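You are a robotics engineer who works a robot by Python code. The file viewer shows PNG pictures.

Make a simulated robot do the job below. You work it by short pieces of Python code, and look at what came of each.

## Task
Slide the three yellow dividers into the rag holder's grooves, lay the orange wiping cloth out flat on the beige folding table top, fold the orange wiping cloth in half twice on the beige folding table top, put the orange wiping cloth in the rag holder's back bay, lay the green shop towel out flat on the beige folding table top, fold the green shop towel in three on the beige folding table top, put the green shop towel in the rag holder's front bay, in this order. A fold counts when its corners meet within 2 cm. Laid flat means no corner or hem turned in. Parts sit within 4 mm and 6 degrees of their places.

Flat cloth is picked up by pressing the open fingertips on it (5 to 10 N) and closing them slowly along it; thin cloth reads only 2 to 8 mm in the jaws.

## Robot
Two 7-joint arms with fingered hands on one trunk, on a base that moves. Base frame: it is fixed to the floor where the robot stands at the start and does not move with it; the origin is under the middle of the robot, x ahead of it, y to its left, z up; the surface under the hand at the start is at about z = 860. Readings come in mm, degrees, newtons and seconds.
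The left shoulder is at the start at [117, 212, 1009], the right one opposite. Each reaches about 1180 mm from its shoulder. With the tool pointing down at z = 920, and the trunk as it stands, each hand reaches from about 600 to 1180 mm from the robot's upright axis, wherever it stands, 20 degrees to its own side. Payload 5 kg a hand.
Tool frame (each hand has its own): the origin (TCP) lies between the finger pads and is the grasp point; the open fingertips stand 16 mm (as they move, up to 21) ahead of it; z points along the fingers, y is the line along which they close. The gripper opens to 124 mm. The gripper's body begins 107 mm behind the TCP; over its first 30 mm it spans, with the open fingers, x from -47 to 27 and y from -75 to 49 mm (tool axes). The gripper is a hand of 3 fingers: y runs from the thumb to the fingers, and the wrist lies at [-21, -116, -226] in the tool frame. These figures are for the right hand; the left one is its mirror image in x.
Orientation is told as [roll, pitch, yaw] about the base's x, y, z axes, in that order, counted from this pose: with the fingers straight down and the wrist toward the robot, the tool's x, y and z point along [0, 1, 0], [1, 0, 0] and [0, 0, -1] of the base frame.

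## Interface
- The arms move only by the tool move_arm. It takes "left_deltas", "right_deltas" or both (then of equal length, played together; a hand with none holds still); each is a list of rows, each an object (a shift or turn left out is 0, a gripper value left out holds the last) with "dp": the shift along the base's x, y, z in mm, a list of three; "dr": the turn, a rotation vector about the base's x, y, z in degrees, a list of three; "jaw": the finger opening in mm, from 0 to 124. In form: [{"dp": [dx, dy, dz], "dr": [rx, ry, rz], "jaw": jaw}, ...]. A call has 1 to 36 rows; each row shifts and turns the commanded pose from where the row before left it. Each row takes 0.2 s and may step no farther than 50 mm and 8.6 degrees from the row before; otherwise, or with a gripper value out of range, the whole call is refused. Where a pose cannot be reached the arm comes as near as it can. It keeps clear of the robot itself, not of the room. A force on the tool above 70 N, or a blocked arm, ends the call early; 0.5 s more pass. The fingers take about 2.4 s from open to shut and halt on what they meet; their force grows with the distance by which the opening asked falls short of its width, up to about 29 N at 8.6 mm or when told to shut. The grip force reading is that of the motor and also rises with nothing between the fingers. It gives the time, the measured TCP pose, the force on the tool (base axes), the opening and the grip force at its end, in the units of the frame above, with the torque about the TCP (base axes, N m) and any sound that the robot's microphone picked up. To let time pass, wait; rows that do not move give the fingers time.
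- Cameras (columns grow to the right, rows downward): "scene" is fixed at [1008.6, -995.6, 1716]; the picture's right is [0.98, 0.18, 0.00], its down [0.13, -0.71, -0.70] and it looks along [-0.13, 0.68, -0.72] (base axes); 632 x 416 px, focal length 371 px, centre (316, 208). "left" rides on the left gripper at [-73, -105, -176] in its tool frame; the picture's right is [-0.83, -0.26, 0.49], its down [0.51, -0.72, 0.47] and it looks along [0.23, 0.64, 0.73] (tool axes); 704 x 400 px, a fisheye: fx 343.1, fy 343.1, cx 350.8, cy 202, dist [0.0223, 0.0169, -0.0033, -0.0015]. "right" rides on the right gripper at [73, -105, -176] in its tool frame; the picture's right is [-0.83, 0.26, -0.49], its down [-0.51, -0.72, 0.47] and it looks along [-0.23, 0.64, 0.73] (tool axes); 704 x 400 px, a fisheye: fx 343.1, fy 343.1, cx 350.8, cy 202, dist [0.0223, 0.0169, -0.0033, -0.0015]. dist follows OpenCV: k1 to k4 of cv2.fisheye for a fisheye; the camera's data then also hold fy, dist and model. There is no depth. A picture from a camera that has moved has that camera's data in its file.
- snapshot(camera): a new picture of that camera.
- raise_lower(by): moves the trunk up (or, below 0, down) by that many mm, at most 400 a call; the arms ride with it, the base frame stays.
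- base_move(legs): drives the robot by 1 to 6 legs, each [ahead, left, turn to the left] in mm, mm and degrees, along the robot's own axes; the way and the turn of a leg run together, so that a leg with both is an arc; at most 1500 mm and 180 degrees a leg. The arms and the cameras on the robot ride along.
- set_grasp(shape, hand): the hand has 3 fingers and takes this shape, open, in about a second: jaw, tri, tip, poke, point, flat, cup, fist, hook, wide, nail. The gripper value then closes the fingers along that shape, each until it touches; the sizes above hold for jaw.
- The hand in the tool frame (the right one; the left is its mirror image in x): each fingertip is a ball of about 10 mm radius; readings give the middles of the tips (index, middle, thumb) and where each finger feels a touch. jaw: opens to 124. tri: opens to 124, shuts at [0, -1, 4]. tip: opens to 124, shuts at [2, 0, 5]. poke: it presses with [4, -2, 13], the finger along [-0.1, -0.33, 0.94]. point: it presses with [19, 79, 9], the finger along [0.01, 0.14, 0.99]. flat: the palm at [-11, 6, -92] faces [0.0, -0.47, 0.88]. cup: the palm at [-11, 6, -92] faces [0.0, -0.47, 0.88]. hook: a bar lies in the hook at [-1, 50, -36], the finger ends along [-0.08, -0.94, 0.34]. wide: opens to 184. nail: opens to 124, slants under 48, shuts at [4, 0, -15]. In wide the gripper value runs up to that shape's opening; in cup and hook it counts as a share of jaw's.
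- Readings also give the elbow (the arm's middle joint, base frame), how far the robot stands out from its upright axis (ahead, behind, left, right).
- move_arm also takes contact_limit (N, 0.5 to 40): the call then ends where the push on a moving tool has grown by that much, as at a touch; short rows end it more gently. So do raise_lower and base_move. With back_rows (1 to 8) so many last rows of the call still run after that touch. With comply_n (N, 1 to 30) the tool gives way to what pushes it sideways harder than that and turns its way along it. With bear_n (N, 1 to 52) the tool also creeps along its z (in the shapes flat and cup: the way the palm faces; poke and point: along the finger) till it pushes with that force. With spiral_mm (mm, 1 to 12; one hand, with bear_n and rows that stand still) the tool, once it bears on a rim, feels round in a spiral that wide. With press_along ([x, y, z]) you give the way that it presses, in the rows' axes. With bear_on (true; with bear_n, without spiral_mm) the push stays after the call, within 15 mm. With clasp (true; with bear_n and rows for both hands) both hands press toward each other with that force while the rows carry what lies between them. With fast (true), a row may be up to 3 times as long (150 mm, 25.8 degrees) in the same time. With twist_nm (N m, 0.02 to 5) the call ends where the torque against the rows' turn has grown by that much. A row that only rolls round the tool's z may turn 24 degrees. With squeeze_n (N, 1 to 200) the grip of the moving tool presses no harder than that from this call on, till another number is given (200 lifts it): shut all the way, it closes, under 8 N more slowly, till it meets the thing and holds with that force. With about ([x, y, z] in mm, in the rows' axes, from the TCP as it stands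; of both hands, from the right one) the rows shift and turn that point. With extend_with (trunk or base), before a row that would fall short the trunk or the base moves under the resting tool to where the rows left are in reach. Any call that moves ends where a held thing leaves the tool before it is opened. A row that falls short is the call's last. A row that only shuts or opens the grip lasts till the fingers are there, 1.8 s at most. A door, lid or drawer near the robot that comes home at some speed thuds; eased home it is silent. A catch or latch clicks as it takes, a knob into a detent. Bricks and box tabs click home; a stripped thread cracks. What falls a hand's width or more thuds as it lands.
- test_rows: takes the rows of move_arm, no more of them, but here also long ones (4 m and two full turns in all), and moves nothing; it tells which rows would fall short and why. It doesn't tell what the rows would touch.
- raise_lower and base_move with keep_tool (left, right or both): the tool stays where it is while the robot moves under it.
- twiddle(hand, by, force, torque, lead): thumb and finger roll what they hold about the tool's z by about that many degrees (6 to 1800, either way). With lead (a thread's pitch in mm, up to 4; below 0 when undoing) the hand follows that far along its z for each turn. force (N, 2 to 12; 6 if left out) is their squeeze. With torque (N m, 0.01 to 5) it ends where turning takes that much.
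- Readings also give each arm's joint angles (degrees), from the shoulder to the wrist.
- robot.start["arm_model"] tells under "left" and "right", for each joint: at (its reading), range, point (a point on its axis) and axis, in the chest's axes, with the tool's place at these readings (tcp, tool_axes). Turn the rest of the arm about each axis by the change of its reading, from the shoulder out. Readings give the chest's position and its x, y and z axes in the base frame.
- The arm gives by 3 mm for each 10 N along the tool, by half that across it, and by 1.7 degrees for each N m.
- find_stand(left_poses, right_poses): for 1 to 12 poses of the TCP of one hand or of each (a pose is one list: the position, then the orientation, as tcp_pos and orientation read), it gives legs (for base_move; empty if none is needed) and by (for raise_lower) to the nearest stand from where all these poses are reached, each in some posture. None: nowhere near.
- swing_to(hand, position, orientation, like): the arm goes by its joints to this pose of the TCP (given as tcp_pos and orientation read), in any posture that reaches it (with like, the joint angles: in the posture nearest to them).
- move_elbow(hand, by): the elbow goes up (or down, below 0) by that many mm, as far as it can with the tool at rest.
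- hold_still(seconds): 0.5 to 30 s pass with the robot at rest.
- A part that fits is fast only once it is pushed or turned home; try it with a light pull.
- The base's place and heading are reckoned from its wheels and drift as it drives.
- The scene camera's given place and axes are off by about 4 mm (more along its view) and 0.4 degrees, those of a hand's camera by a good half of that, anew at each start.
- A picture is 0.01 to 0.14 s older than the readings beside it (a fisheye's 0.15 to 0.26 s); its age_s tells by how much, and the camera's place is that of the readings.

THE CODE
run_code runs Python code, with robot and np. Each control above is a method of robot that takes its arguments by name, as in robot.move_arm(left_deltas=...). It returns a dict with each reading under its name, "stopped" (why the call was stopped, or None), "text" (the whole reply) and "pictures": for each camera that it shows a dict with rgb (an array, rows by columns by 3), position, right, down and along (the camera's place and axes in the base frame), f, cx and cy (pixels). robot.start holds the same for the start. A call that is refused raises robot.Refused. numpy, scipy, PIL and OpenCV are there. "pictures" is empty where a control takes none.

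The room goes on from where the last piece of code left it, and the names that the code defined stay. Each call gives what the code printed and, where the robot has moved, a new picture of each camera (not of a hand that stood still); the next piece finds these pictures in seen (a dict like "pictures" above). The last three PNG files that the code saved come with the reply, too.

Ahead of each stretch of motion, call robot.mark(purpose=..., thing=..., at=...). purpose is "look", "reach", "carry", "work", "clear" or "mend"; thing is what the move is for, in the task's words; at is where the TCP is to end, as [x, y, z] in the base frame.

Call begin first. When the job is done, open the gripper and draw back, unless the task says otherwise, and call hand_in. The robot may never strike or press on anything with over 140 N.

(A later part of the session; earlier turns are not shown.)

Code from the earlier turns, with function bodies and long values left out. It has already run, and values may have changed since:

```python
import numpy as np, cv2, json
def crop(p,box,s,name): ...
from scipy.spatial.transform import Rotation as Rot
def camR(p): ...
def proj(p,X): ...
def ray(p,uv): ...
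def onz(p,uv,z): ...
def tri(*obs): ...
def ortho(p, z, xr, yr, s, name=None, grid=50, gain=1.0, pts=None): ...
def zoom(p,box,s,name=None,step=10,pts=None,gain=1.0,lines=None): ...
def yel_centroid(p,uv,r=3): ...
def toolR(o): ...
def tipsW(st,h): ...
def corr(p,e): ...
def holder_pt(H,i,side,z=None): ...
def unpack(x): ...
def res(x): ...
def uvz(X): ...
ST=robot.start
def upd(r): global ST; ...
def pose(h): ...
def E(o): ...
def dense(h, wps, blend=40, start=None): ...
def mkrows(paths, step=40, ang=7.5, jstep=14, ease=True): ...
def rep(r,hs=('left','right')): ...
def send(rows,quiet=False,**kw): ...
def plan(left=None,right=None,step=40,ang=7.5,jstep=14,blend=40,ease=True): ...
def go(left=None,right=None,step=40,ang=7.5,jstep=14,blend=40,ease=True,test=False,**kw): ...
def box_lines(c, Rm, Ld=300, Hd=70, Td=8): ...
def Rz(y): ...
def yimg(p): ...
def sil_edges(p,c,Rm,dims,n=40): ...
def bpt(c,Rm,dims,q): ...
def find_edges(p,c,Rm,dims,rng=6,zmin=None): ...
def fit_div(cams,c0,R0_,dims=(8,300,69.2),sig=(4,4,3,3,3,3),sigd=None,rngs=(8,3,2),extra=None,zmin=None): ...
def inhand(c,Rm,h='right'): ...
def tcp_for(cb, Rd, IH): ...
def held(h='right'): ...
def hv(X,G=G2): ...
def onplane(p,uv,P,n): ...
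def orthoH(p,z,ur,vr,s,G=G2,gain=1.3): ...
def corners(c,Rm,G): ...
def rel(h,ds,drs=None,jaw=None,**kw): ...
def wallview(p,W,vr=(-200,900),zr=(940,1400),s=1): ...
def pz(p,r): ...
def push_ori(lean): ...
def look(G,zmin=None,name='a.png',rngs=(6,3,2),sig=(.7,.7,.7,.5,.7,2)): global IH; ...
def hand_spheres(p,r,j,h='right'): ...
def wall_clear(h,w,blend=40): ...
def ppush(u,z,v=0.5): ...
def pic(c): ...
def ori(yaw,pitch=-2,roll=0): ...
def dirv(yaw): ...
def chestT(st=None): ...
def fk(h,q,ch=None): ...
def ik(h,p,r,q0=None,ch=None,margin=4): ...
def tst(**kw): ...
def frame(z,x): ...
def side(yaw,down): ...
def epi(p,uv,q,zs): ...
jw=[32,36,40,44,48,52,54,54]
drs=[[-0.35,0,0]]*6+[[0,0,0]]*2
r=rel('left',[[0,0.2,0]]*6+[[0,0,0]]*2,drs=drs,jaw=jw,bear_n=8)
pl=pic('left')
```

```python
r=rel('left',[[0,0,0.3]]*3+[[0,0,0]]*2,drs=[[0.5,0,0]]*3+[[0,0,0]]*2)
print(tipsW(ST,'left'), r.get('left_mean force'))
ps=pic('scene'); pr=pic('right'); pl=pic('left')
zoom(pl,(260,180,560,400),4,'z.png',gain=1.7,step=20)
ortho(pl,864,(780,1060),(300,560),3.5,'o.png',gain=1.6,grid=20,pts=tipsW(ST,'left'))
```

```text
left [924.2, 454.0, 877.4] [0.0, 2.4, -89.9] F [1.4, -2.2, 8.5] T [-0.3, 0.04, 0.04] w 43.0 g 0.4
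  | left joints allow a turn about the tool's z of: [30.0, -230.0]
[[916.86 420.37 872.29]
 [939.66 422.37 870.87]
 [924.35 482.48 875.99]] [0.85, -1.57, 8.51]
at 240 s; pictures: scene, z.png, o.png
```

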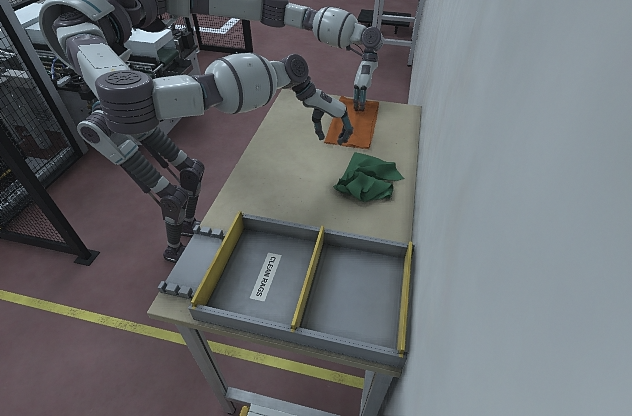

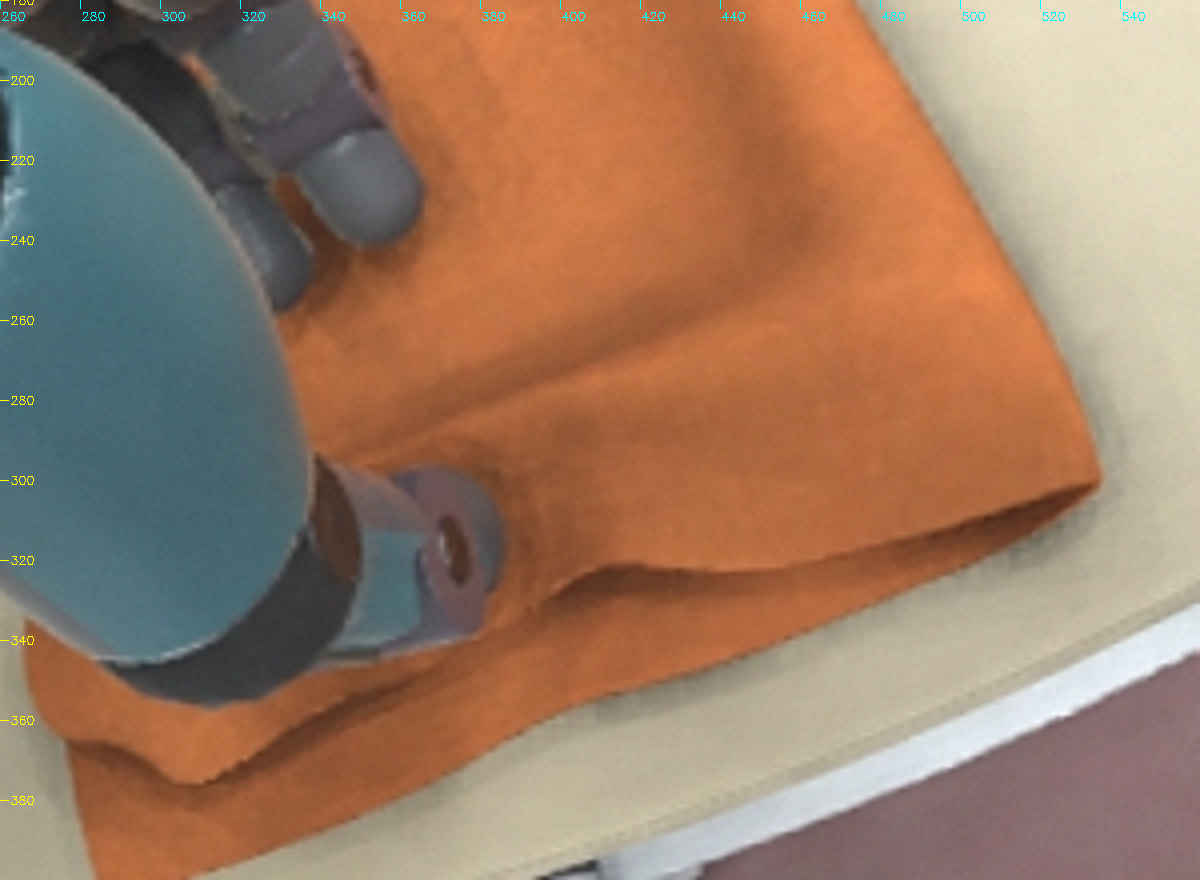

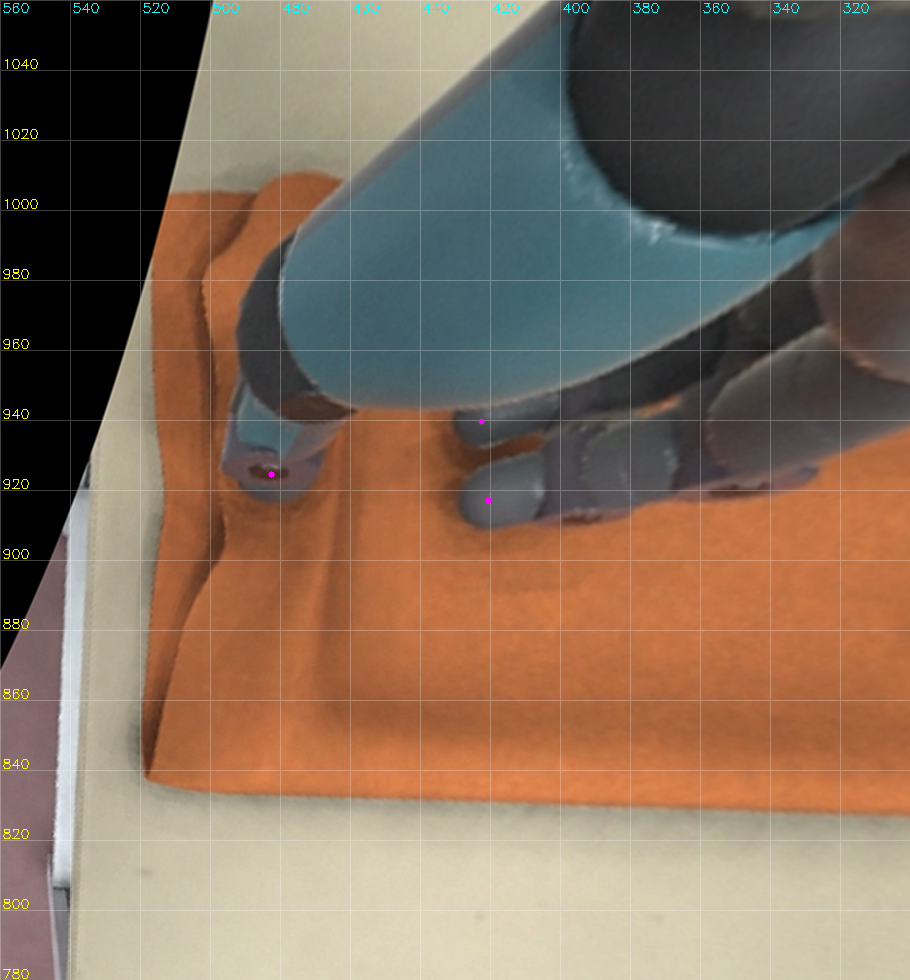

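```python
r=rel('left',[[0,0,0]]+[[0,2,-0.1]]*5+[[0,0,0]]*2,drs=[[-0.3,0,0]]+[[-0.12,0,0]]*5+[[0,0,0]]*2,jaw=[46,49,53,57,61,64,64,64])
print(tipsW(ST,'left'), r.get('left_mean force'))
ps=pic('scene'); pr=pic('right'); pl=pic('left')
zoom(pl,(260,180,560,400),4,'z.png',gain=1.7,step=20)
ortho(pl,864,(780,1060),(300,560),3.5,'o.png',gain=1.6,grid=20,pts=tipsW(ST,'left'))
zoom(ps,(310,85,400,160),11,'z2.png',gain=1.5)
```

```text
left [924.7, 465.1, 878.0] [0.0, 1.5, -90.0] F [0.2, 1.4, 9.0] T [-0.4, 0.03, 0.03] w 65.4 g 0.0
  | left joints allow a turn about the tool's z of: [30.0, -230.0]
[[916.5  421.64 872.16]
 [940.7  421.82 872.77]
 [925.2  508.06 876.32]] [0.65, 1.01, 9.64]
at 242 s; pictures: scene, left, z.png, o.png, z2.png
```

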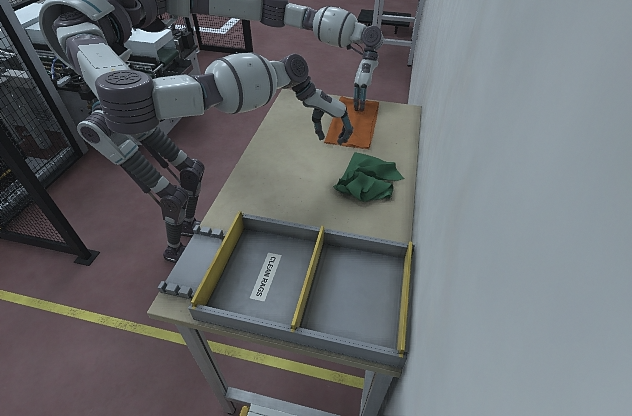

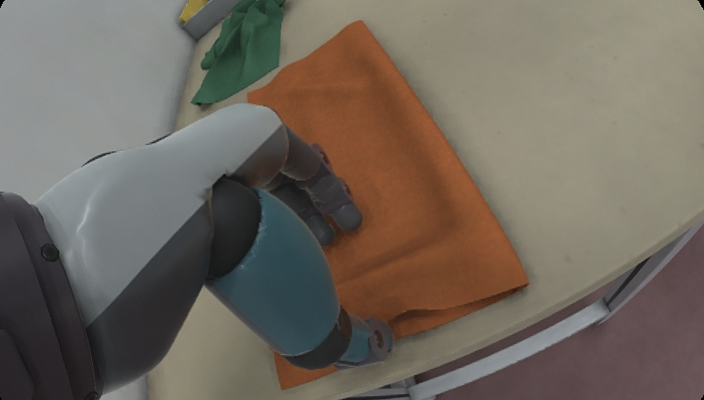

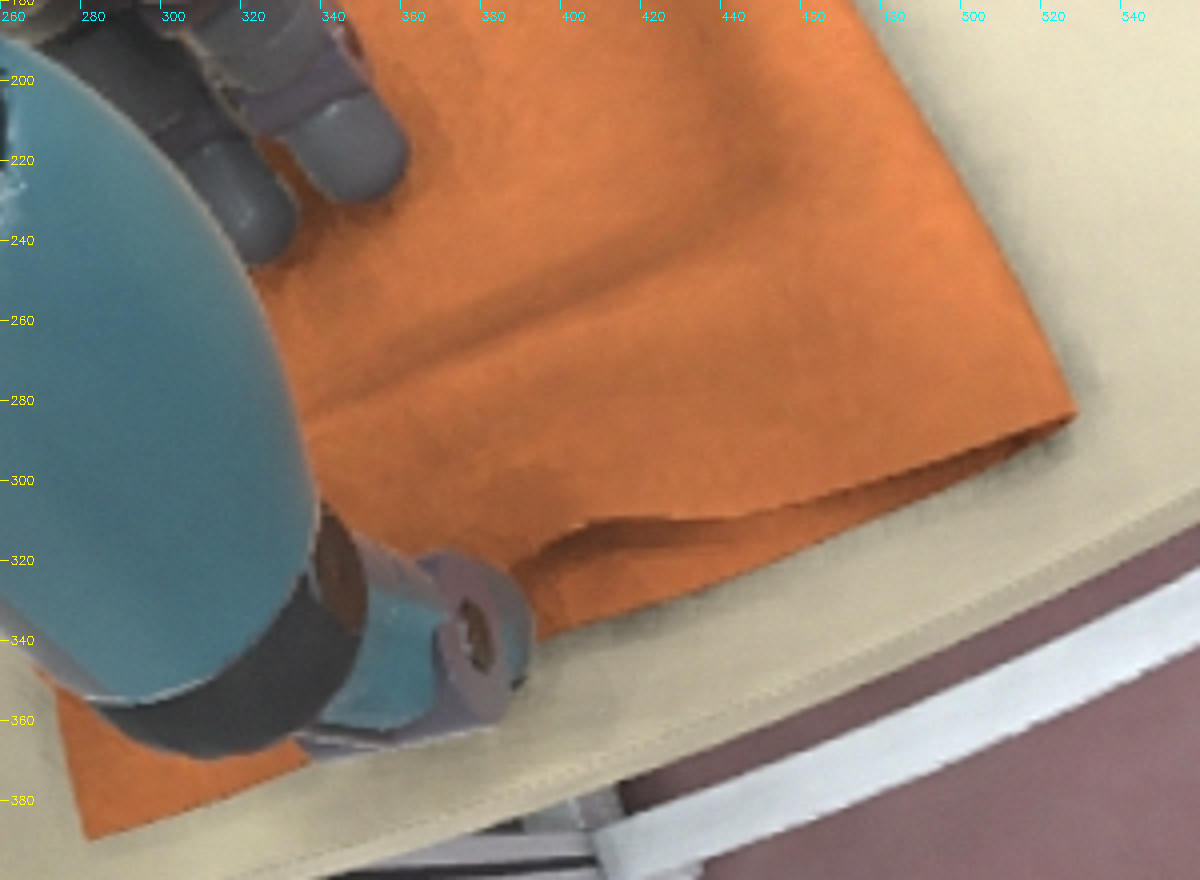

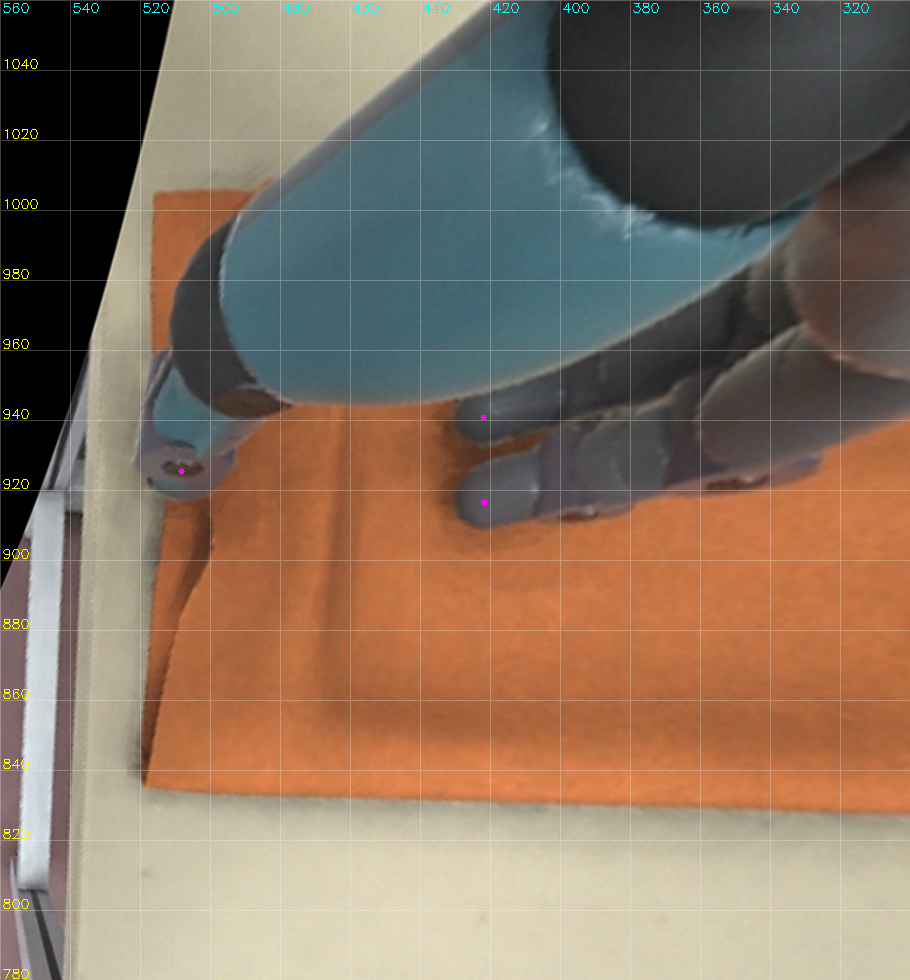

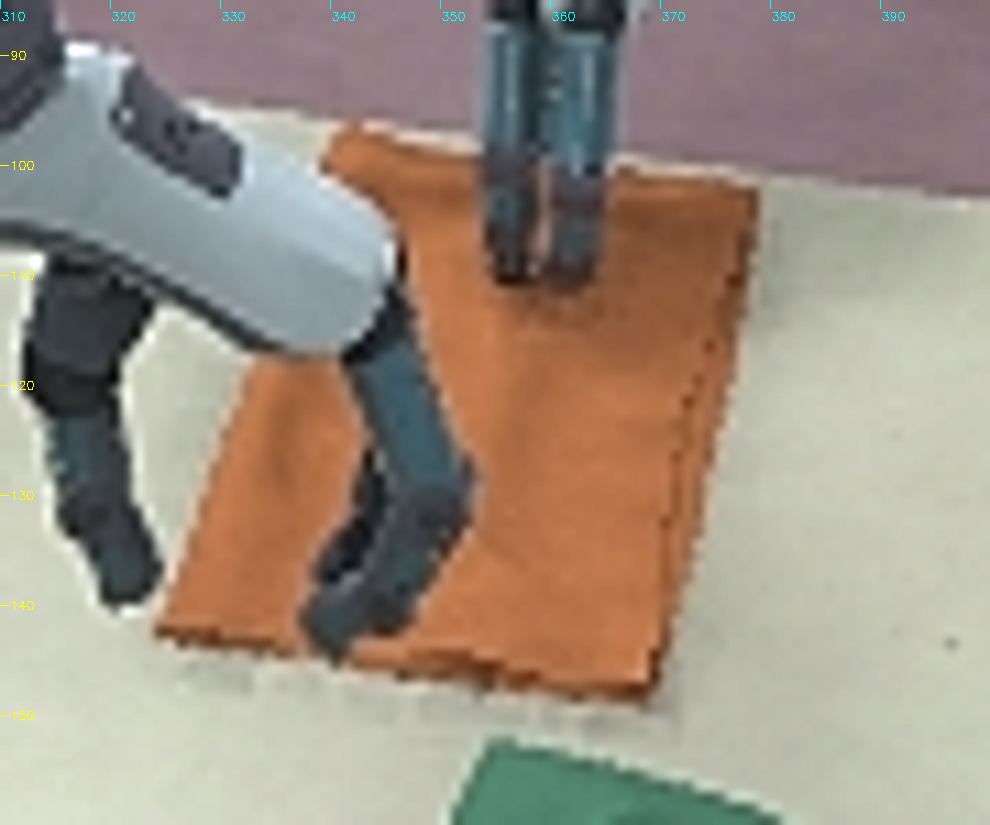

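```python
print('right end',onz(ps,(368.3,149),861.5),onz(ps,(324,142.7),864))
WL=[([930,465,895],ori(-90,-2),50),([975,466,905],ori(-90,-8),16),([984,467,888],ori(-90,-8),12)]
WR=[([900,90,975],ori(0,-2),30),([968,190,915],ori(0,-2),14),([972,194,886],ori(0,-2),12)]
r=tst(left=WL,right=WR,step=35,blend=15)
if 'every row' in r['text']:
    robot.mark(purpose='mend',thing='orange wiping cloth',at=[984,467,880])
    r=go(left=WL,right=WR,step=35,blend=15)
    print(tipsW(ST,'left'),tipsW(ST,'right'))
    ps=pic('scene'); pr=pic('right'); pl=pic('left')
    zoom(pl,(260,180,560,400),4,'z.png',gain=1.7,step=20)
    ortho(pl,864,(780,1060),(300,560),3.5,'o.png',gain=1.6,grid=20,pts=tipsW(ST,'left'))
    ortho(pr,864,(780,1060),(130,540),2.4,'o2.png',gain=1.6,grid=20,pts=tipsW(ST,'right'))
```

```text
right end [989.36 159.8  861.5 ] [819.2  163.71 864.  ]
9 rows: left hand would fall short: row 8, 9 (row 8: the arm is stretched; short by 10.0 mm and 0.0 degrees; the last pose is in reach with the trunk moved by -50.0 mm; with extend_with the robot looks for a place from which the rows are in reach)
at 242 s; pictures: scene
```

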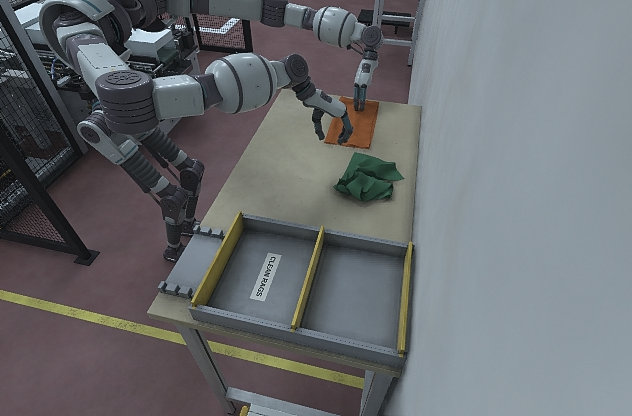

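```python
WL=[([930,465,897],ori(-86,-2),50),([978,468,908],ori(-60,-8),16),([988,469,888],ori(-55,-8),12)]
WR=[([900,90,975],ori(0,-2),30),([965,188,915],ori(0,-2),14),([968,190,886],ori(0,-2),12)]
r=tst(left=WL,right=WR,step=35,blend=15)
if 'every row' in r['text']:
    robot.mark(purpose='mend',thing='orange wiping cloth',at=[988,469,880])
    r=go(left=WL,right=WR,step=35,blend=15)
    print(tipsW(ST,'left'),tipsW(ST,'right'),ST['left_joint angles'])
    ps=pic('scene'); pr=pic('right'); pl=pic('left')
    zoom(pl,(260,180,560,400),4,'z.png',gain=1.7,step=20)
    ortho(pl,864,(780,1060),(300,560),3.5,'o.png',gain=1.6,grid=20,pts=tipsW(ST,'left'))
    ortho(pr,864,(780,1060),(130,540),2.4,'o2.png',gain=1.6,grid=20,pts=tipsW(ST,'right'))
```

```text
9 rows: every row is in reach
left [987.2, 468.2, 880.9] [0.1, -7.2, -55.0] F [-0.7, 0.4, 0.7] T [0.01, -0.01, 0.02] w 14.9 g 11.5
right [970.0, 189.8, 885.8] [0.1, -1.9, 0.0] F [-0.3, -0.1, -0.3] T [0.03, 0.0, 0.01] w 11.1 g 0.1
  | left joints allow a turn about the tool's z of: [30.0, -170.0] / right joints allow a turn about the tool's z of: [100.0, -40.0]
[[ 989.07  450.38  878.13]
 [1009.69  463.11  879.05]
 [ 978.98  480.82  876.38]] [[986.8  197.71 879.97]
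 [986.43 173.61 882.11]
 [953.53 189.81 881.55]] [97.4, 36.9, -76.4, 53.4, 111.3, -52.4, -53.5]
at 244 s; pictures: scene, right, left, z.png, o.png, o2.png
```

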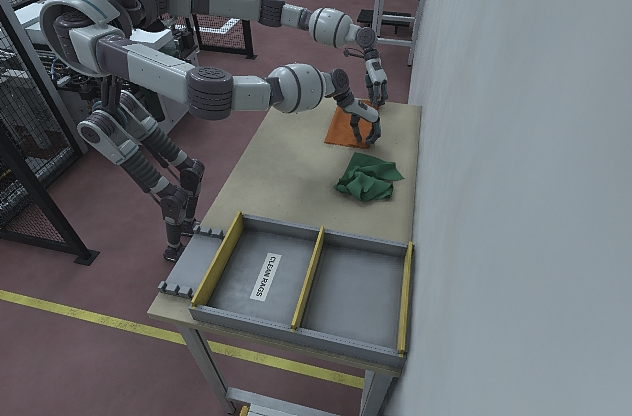

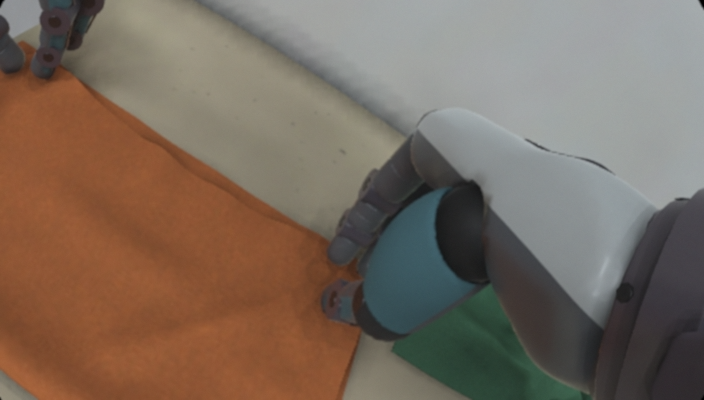

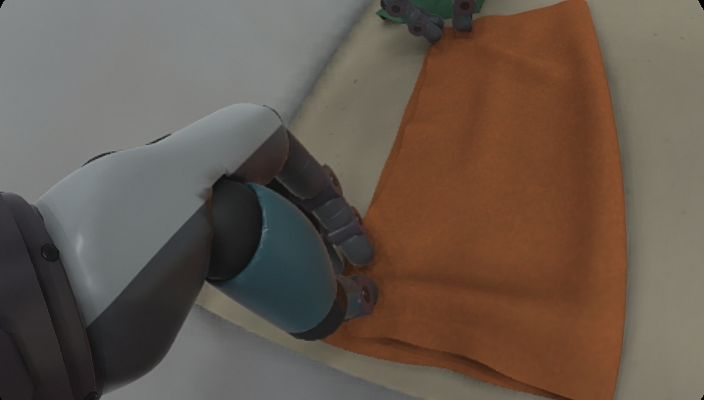

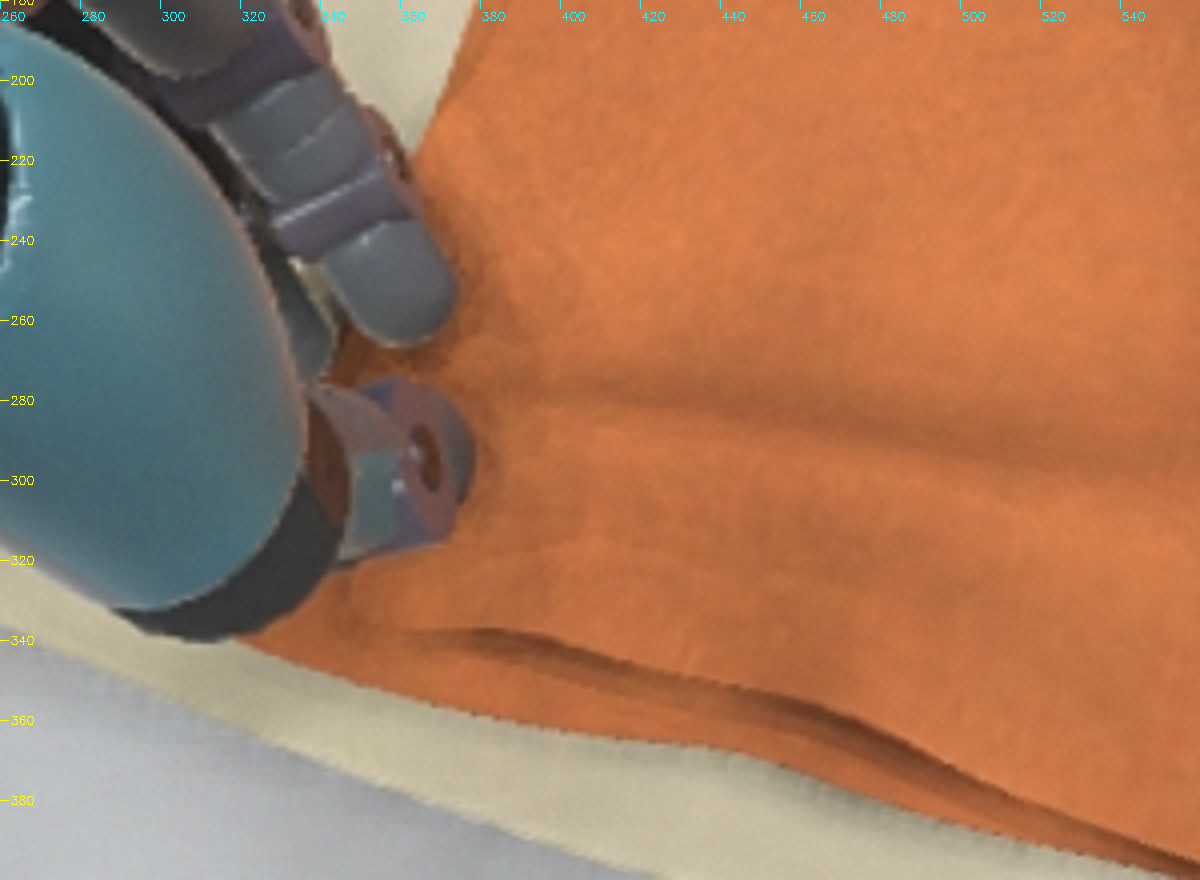

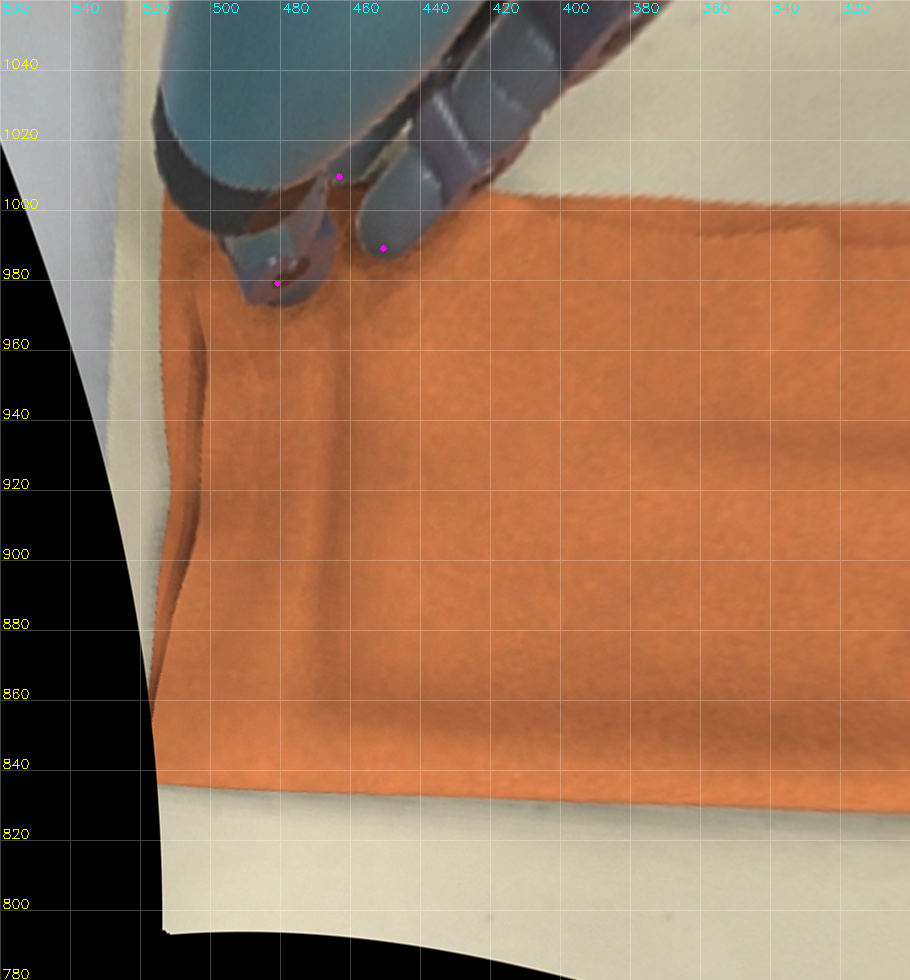

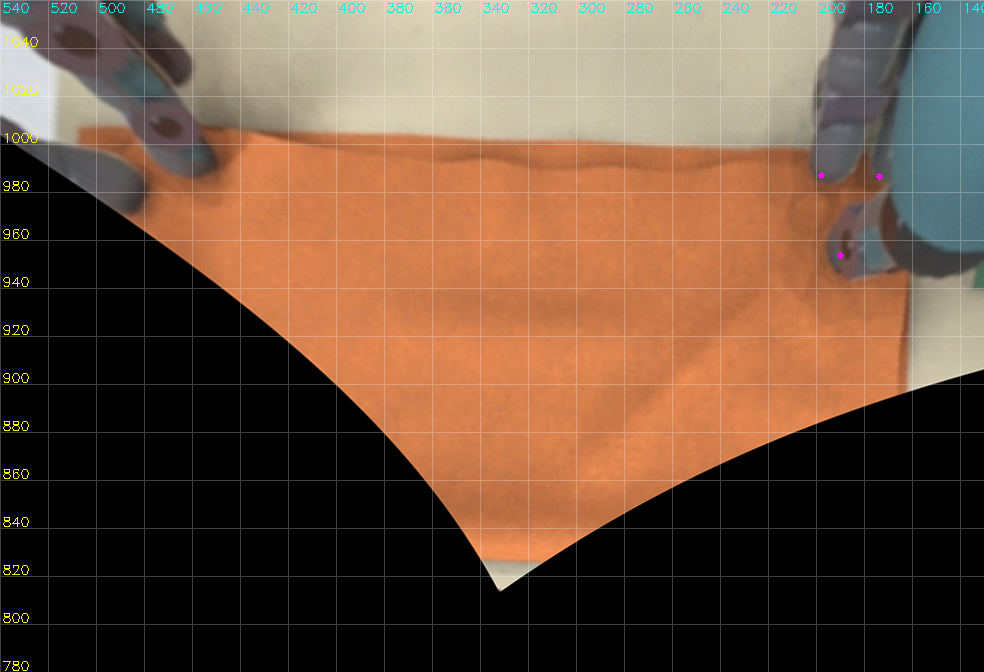

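```python
L=[{'dp':[0,0,0],'jaw':20},{'dp':[0,0,0]},{'dp':[0,0,0]},{'dp':[0,0,0]},{'dp':[0,0,0]}]+[{'dp':[0,3,0]}]*5+[{'dp':[0,0,0]}]*2
R=[{'dp':[0,0,-3]},{'dp':[0,0,-2]},{'dp':[0,0,-1]}]+[{'dp':[0,0,0]}]*9
r=send({'left_deltas':L,'right_deltas':R},bear_n=3.5)
print(tipsW(ST,'left'),tipsW(ST,'right'),r.get('left_mean force'),r.get('right_mean force'))
ps=pic('scene'); pr=pic('right'); pl=pic('left')
zoom(pl,(260,180,560,400),4,'z.png',gain=1.7,step=20)
ortho(pl,864,(780,1060),(300,560),3.5,'o.png',gain=1.6,grid=20,pts=tipsW(ST,'left'))
ortho(pr,864,(780,1060),(130,540),2.4,'o2.png',gain=1.6,grid=20,pts=tipsW(ST,'right'))
```

```text
left [987.1, 482.6, 881.2] [0.0, -7.2, -55.1] F [0.6, -2.7, 4.9] T [0.01, 0.09, 0.02] w 19.4 g 0.0
right [968.5, 190.1, 877.1] [0.2, -2.1, 0.0] F [-0.3, 0.6, 3.2] T [0.0, -0.01, -0.02] w 11.2 g 0.0
  | left joints allow a turn about the tool's z of: [30.0, -170.0] / right joints allow a turn about the tool's z of: [100.0, -40.0]
[[ 991.7   461.15  878.31]
 [1011.63  475.75  878.84]
 [ 975.56  499.14  874.92]] [[984.37 198.12 872.81]
 [983.56 174.52 872.99]
 [952.05 190.11 872.79]] [0.02, -2.12, 4.7] [0.52, 0.42, 3.28]
at 247 s; pictures: scene, right, left, z.png, o.png, o2.png
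```

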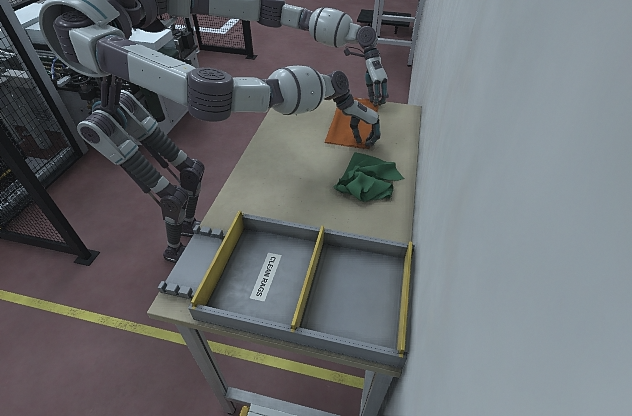

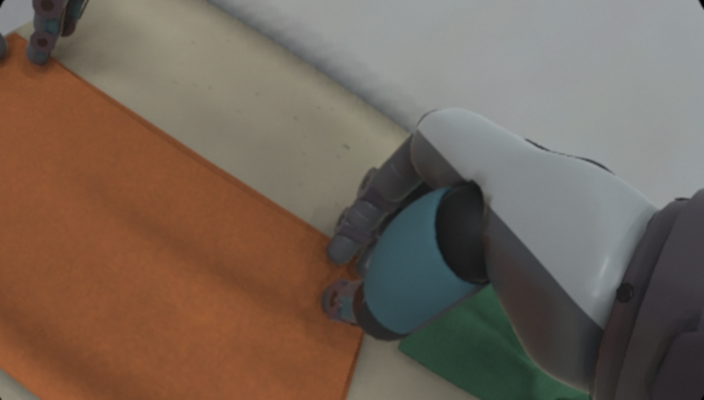

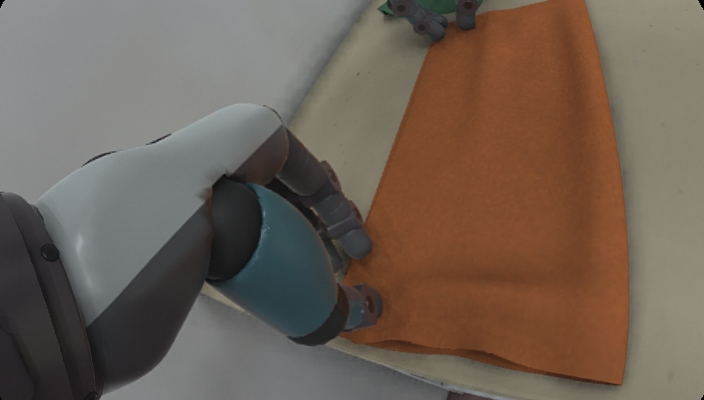

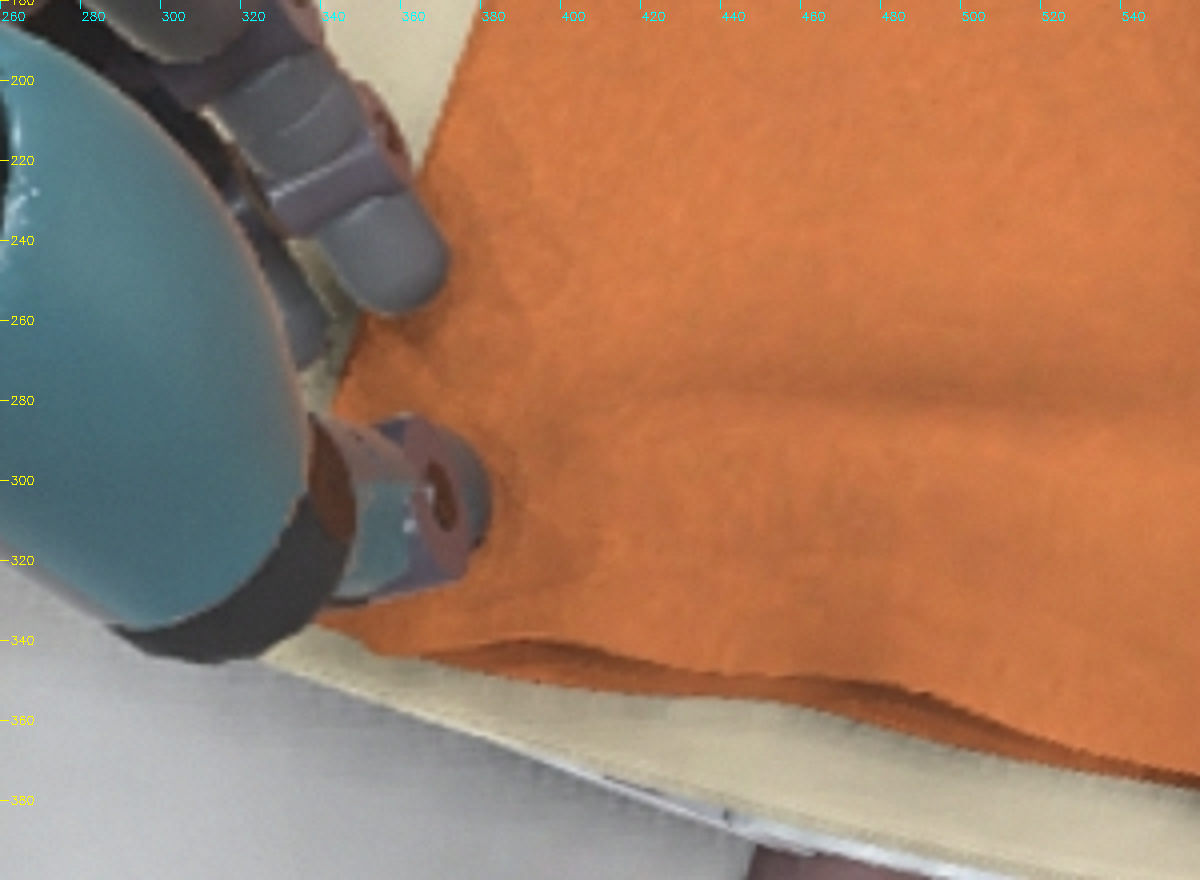

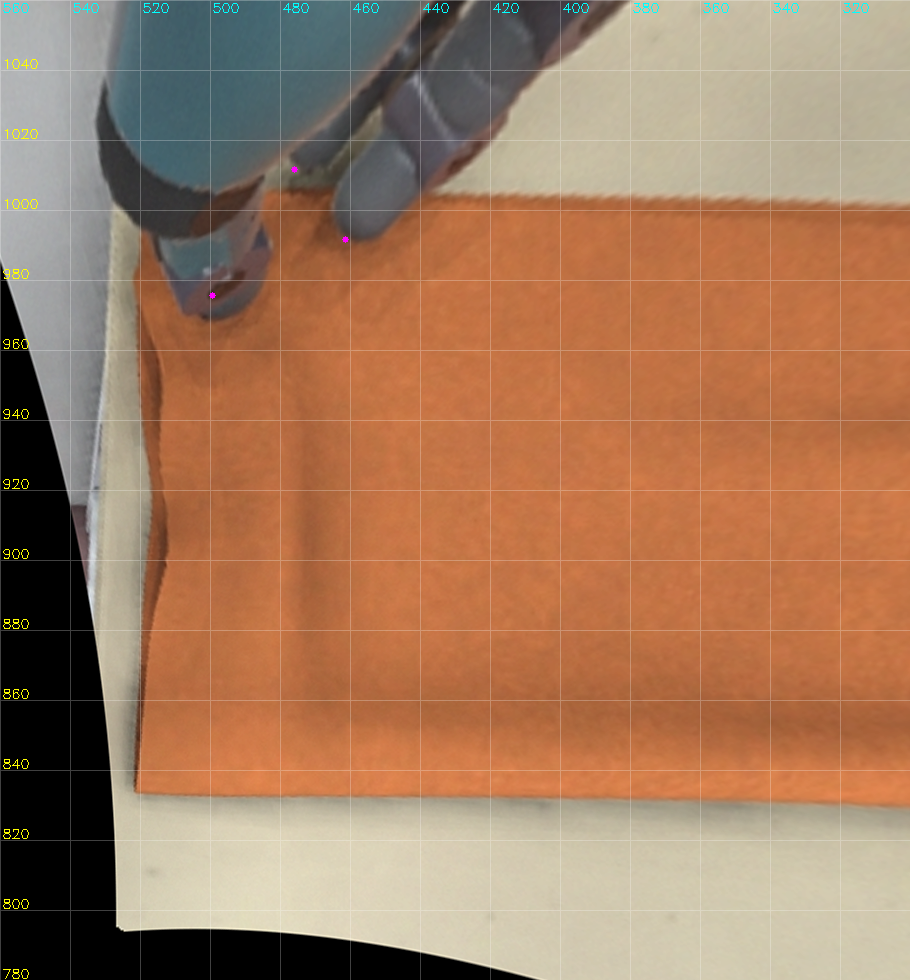

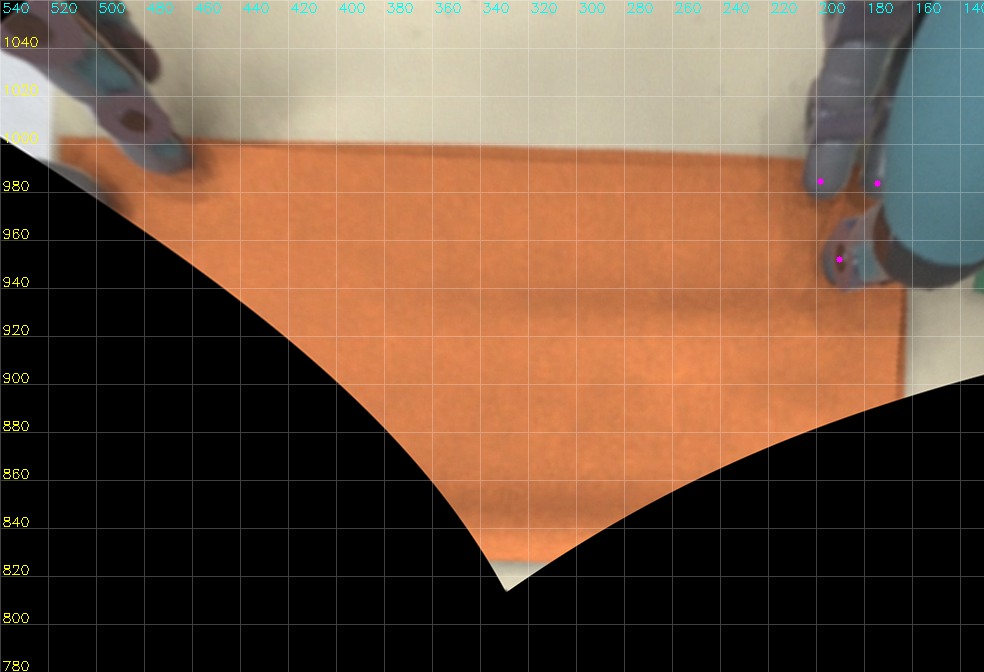

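```python
WL=[([984,482,900],ori(-57,-6),26),([945,472,903],ori(-86,0),52),([932,469,886],ori(-90,0.7),54)]
WR=[([965,188,915],ori(0,-2),16),([900,90,980],ori(0,-2),30),([850,10,997],ori(0,-2),40)]
r=tst(left=WL,right=WR,step=35,blend=15)
if 'every row' in r['text']:
    robot.mark(purpose='reach',thing='orange wiping cloth',at=[932,469,878])
    r=go(left=WL,right=WR,step=35,blend=15)
    r=rel('left',[[0,0,-3],[0,0,-2],[0,0,-1],[0,0,0],[0,0,0],[0,0,0]],bear_n=10)
    def share(r,h='left'):
        T=tipsW(ST,h); P=np.array(r[h+'_tcp_pos']); F=np.array(r.get(h+'_mean force') or r[h+'_force']); Tq=np.array(r[h+'_ft_torque'])*1000
        f=(T[0]+T[1])/2; a=f-T[2]; a[2]=0; sp=np.linalg.norm(a); a/=sp; n=np.cross([0,0,1],a)
        # moment about n: r x F ; contact 15 mm under the TCP
        s=(-(Tq@n)-15*(F@a))/max(F[2],1)      # lever along a
        sf=(f-P)@a; st=(T[2]-P)@a
        return (s-st)/(sf-st),sp,F[2]
    print('finger share, spread, F',share(r)); print(tipsW(ST,'left'))
    ps=pic('scene'); pr=pic('right'); pl=pic('left')
    ortho(pl,864,(780,1060),(300,560),3.5,'o.png',gain=1.6,grid=20,pts=tipsW(ST,'left'))
```

```text
10 rows: every row is in reach
left [930.6, 471.4, 883.8] [0.1, 0.7, -89.7] F [-0.4, -0.7, 0.0] T [-0.03, -0.01, 0.0] w 52.9 g 0.2
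right [850.7, 9.8, 997.9] [0.0, -1.9, 0.0] F [-0.9, 0.7, 0.0] T [0.0, -0.02, 0.03] w 38.5 g 0.1
  | left joints allow a turn about the tool's z of: [20.0, -230.0] / right joints allow a turn about the tool's z of: [310.0, -40.0]
left [931.8, 469.6, 877.0] [0.4, 0.5, -89.5] F [0.5, 0.4, 11.7] T [0.08, -0.09, 0.03] w 54.2 g 0.1
  | left joints allow a turn about the tool's z of: [20.0, -230.0]
finger share, spread, F (np.float64(0.430933371205827), np.float64(74.70118423755817), np.float64(11.89))
[[922.16 432.16 871.4 ]
 [946.75 433.97 871.79]
 [932.09 507.73 874.04]]
at 251 s; pictures: scene, right, left, o.png
```

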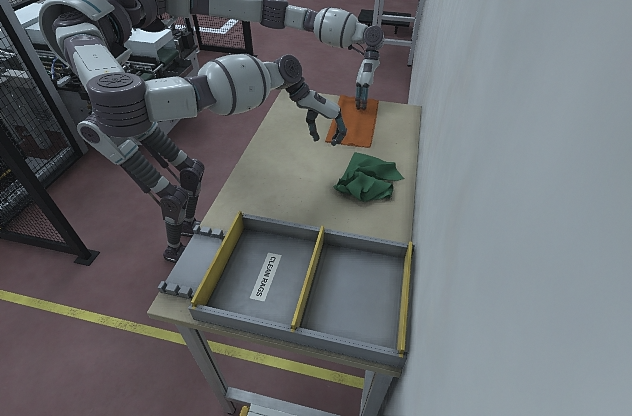

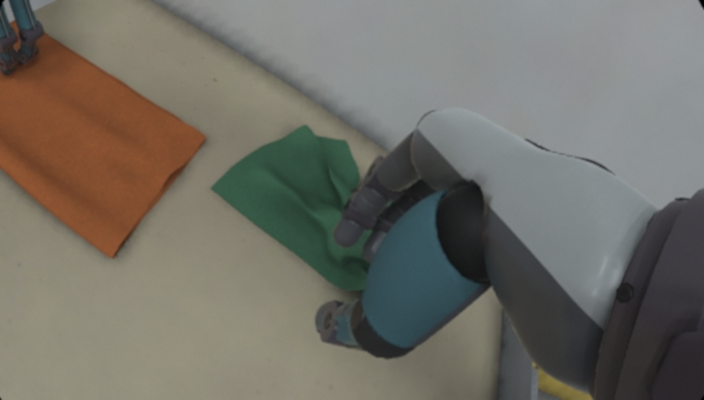

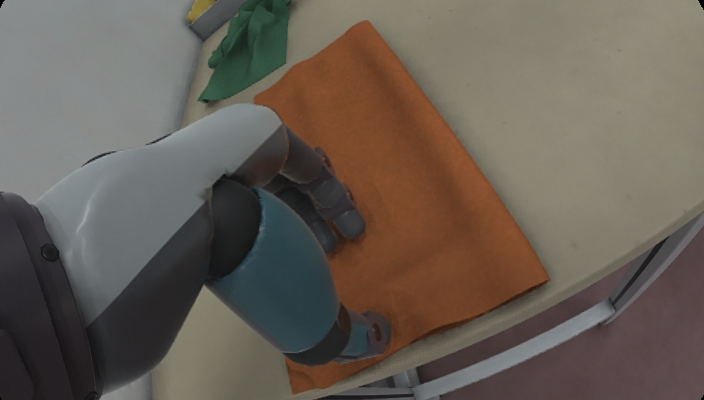

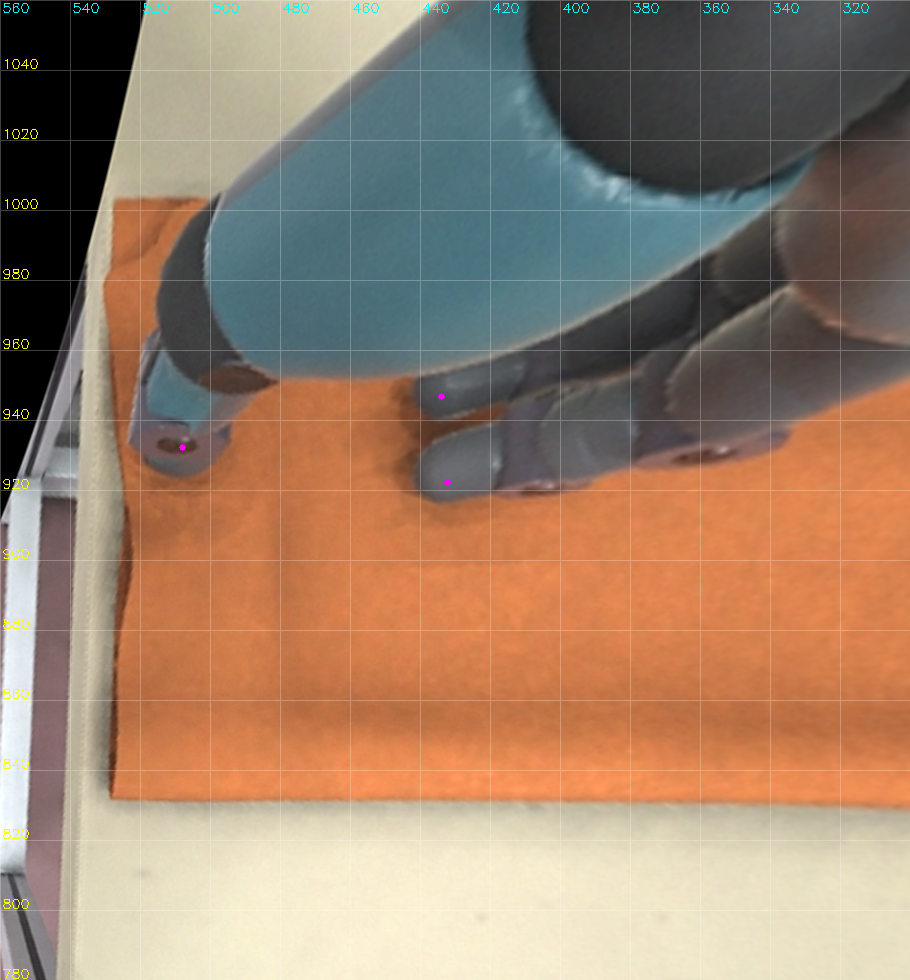

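```python
def bal_close(h,jaws,yaw,bear=10,shift=0.0,target=0.5,sq=16):
    n=Rot.from_euler('z',yaw,degrees=True).apply([0,1,0]); a=Rot.from_euler('z',yaw,degrees=True).apply([1,0,0])
    j0=jaws[0]; dp=0
    for j in jaws[1:]:
        k=max(2,int(round((j0-j)/4)))
        js=list(np.linspace(j0,j,k+1)[1:])+[j]
        r=rel(h,[(a*shift*(j0-j)/k).tolist()]*k+[[0,0,0]],drs=[(n*dp).tolist()]+[[0,0,0]]*k,jaw=js,bear_n=bear,squeeze_n=sq,quiet=True)
        s,sp,F=share(r,h); dp=float(np.clip(np.degrees((target-np.clip(s,0,1))*2.2/sp),-1.2,1.2))
        print(j,'w',r[h+'_width'],'g',r[h+'_grasp_force'],'share %.2f spread %.0f F %.1f'%(s,sp,F),r[h+'_orientation'],r[h+'_tcp_pos'],'next dp %.2f'%dp)
        j0=j
    return r
robot.mark(purpose='work',thing='orange wiping cloth',at=[932,465,877])
r=bal_close('left',[54,44,32],-90,shift=0.12)
ps=pic('scene'); pr=pic('right'); pl=pic('left')
zoom(pl,(260,180,560,400),4,'z.png',gain=1.7,step=20)
```

```text
44 w 32.4 g 2.0 share 0.43 spread 44 F 10.4 [0.3, 0.4, -89.6] [931.9, 468.0, 875.6] next dp 0.20
32 w 29.8 g 1.5 share 0.39 spread 45 F 10.0 [0.3, 1.0, -89.8] [931.9, 467.9, 876.1] next dp 0.30
at 254 s; pictures: scene, left, z.png
```

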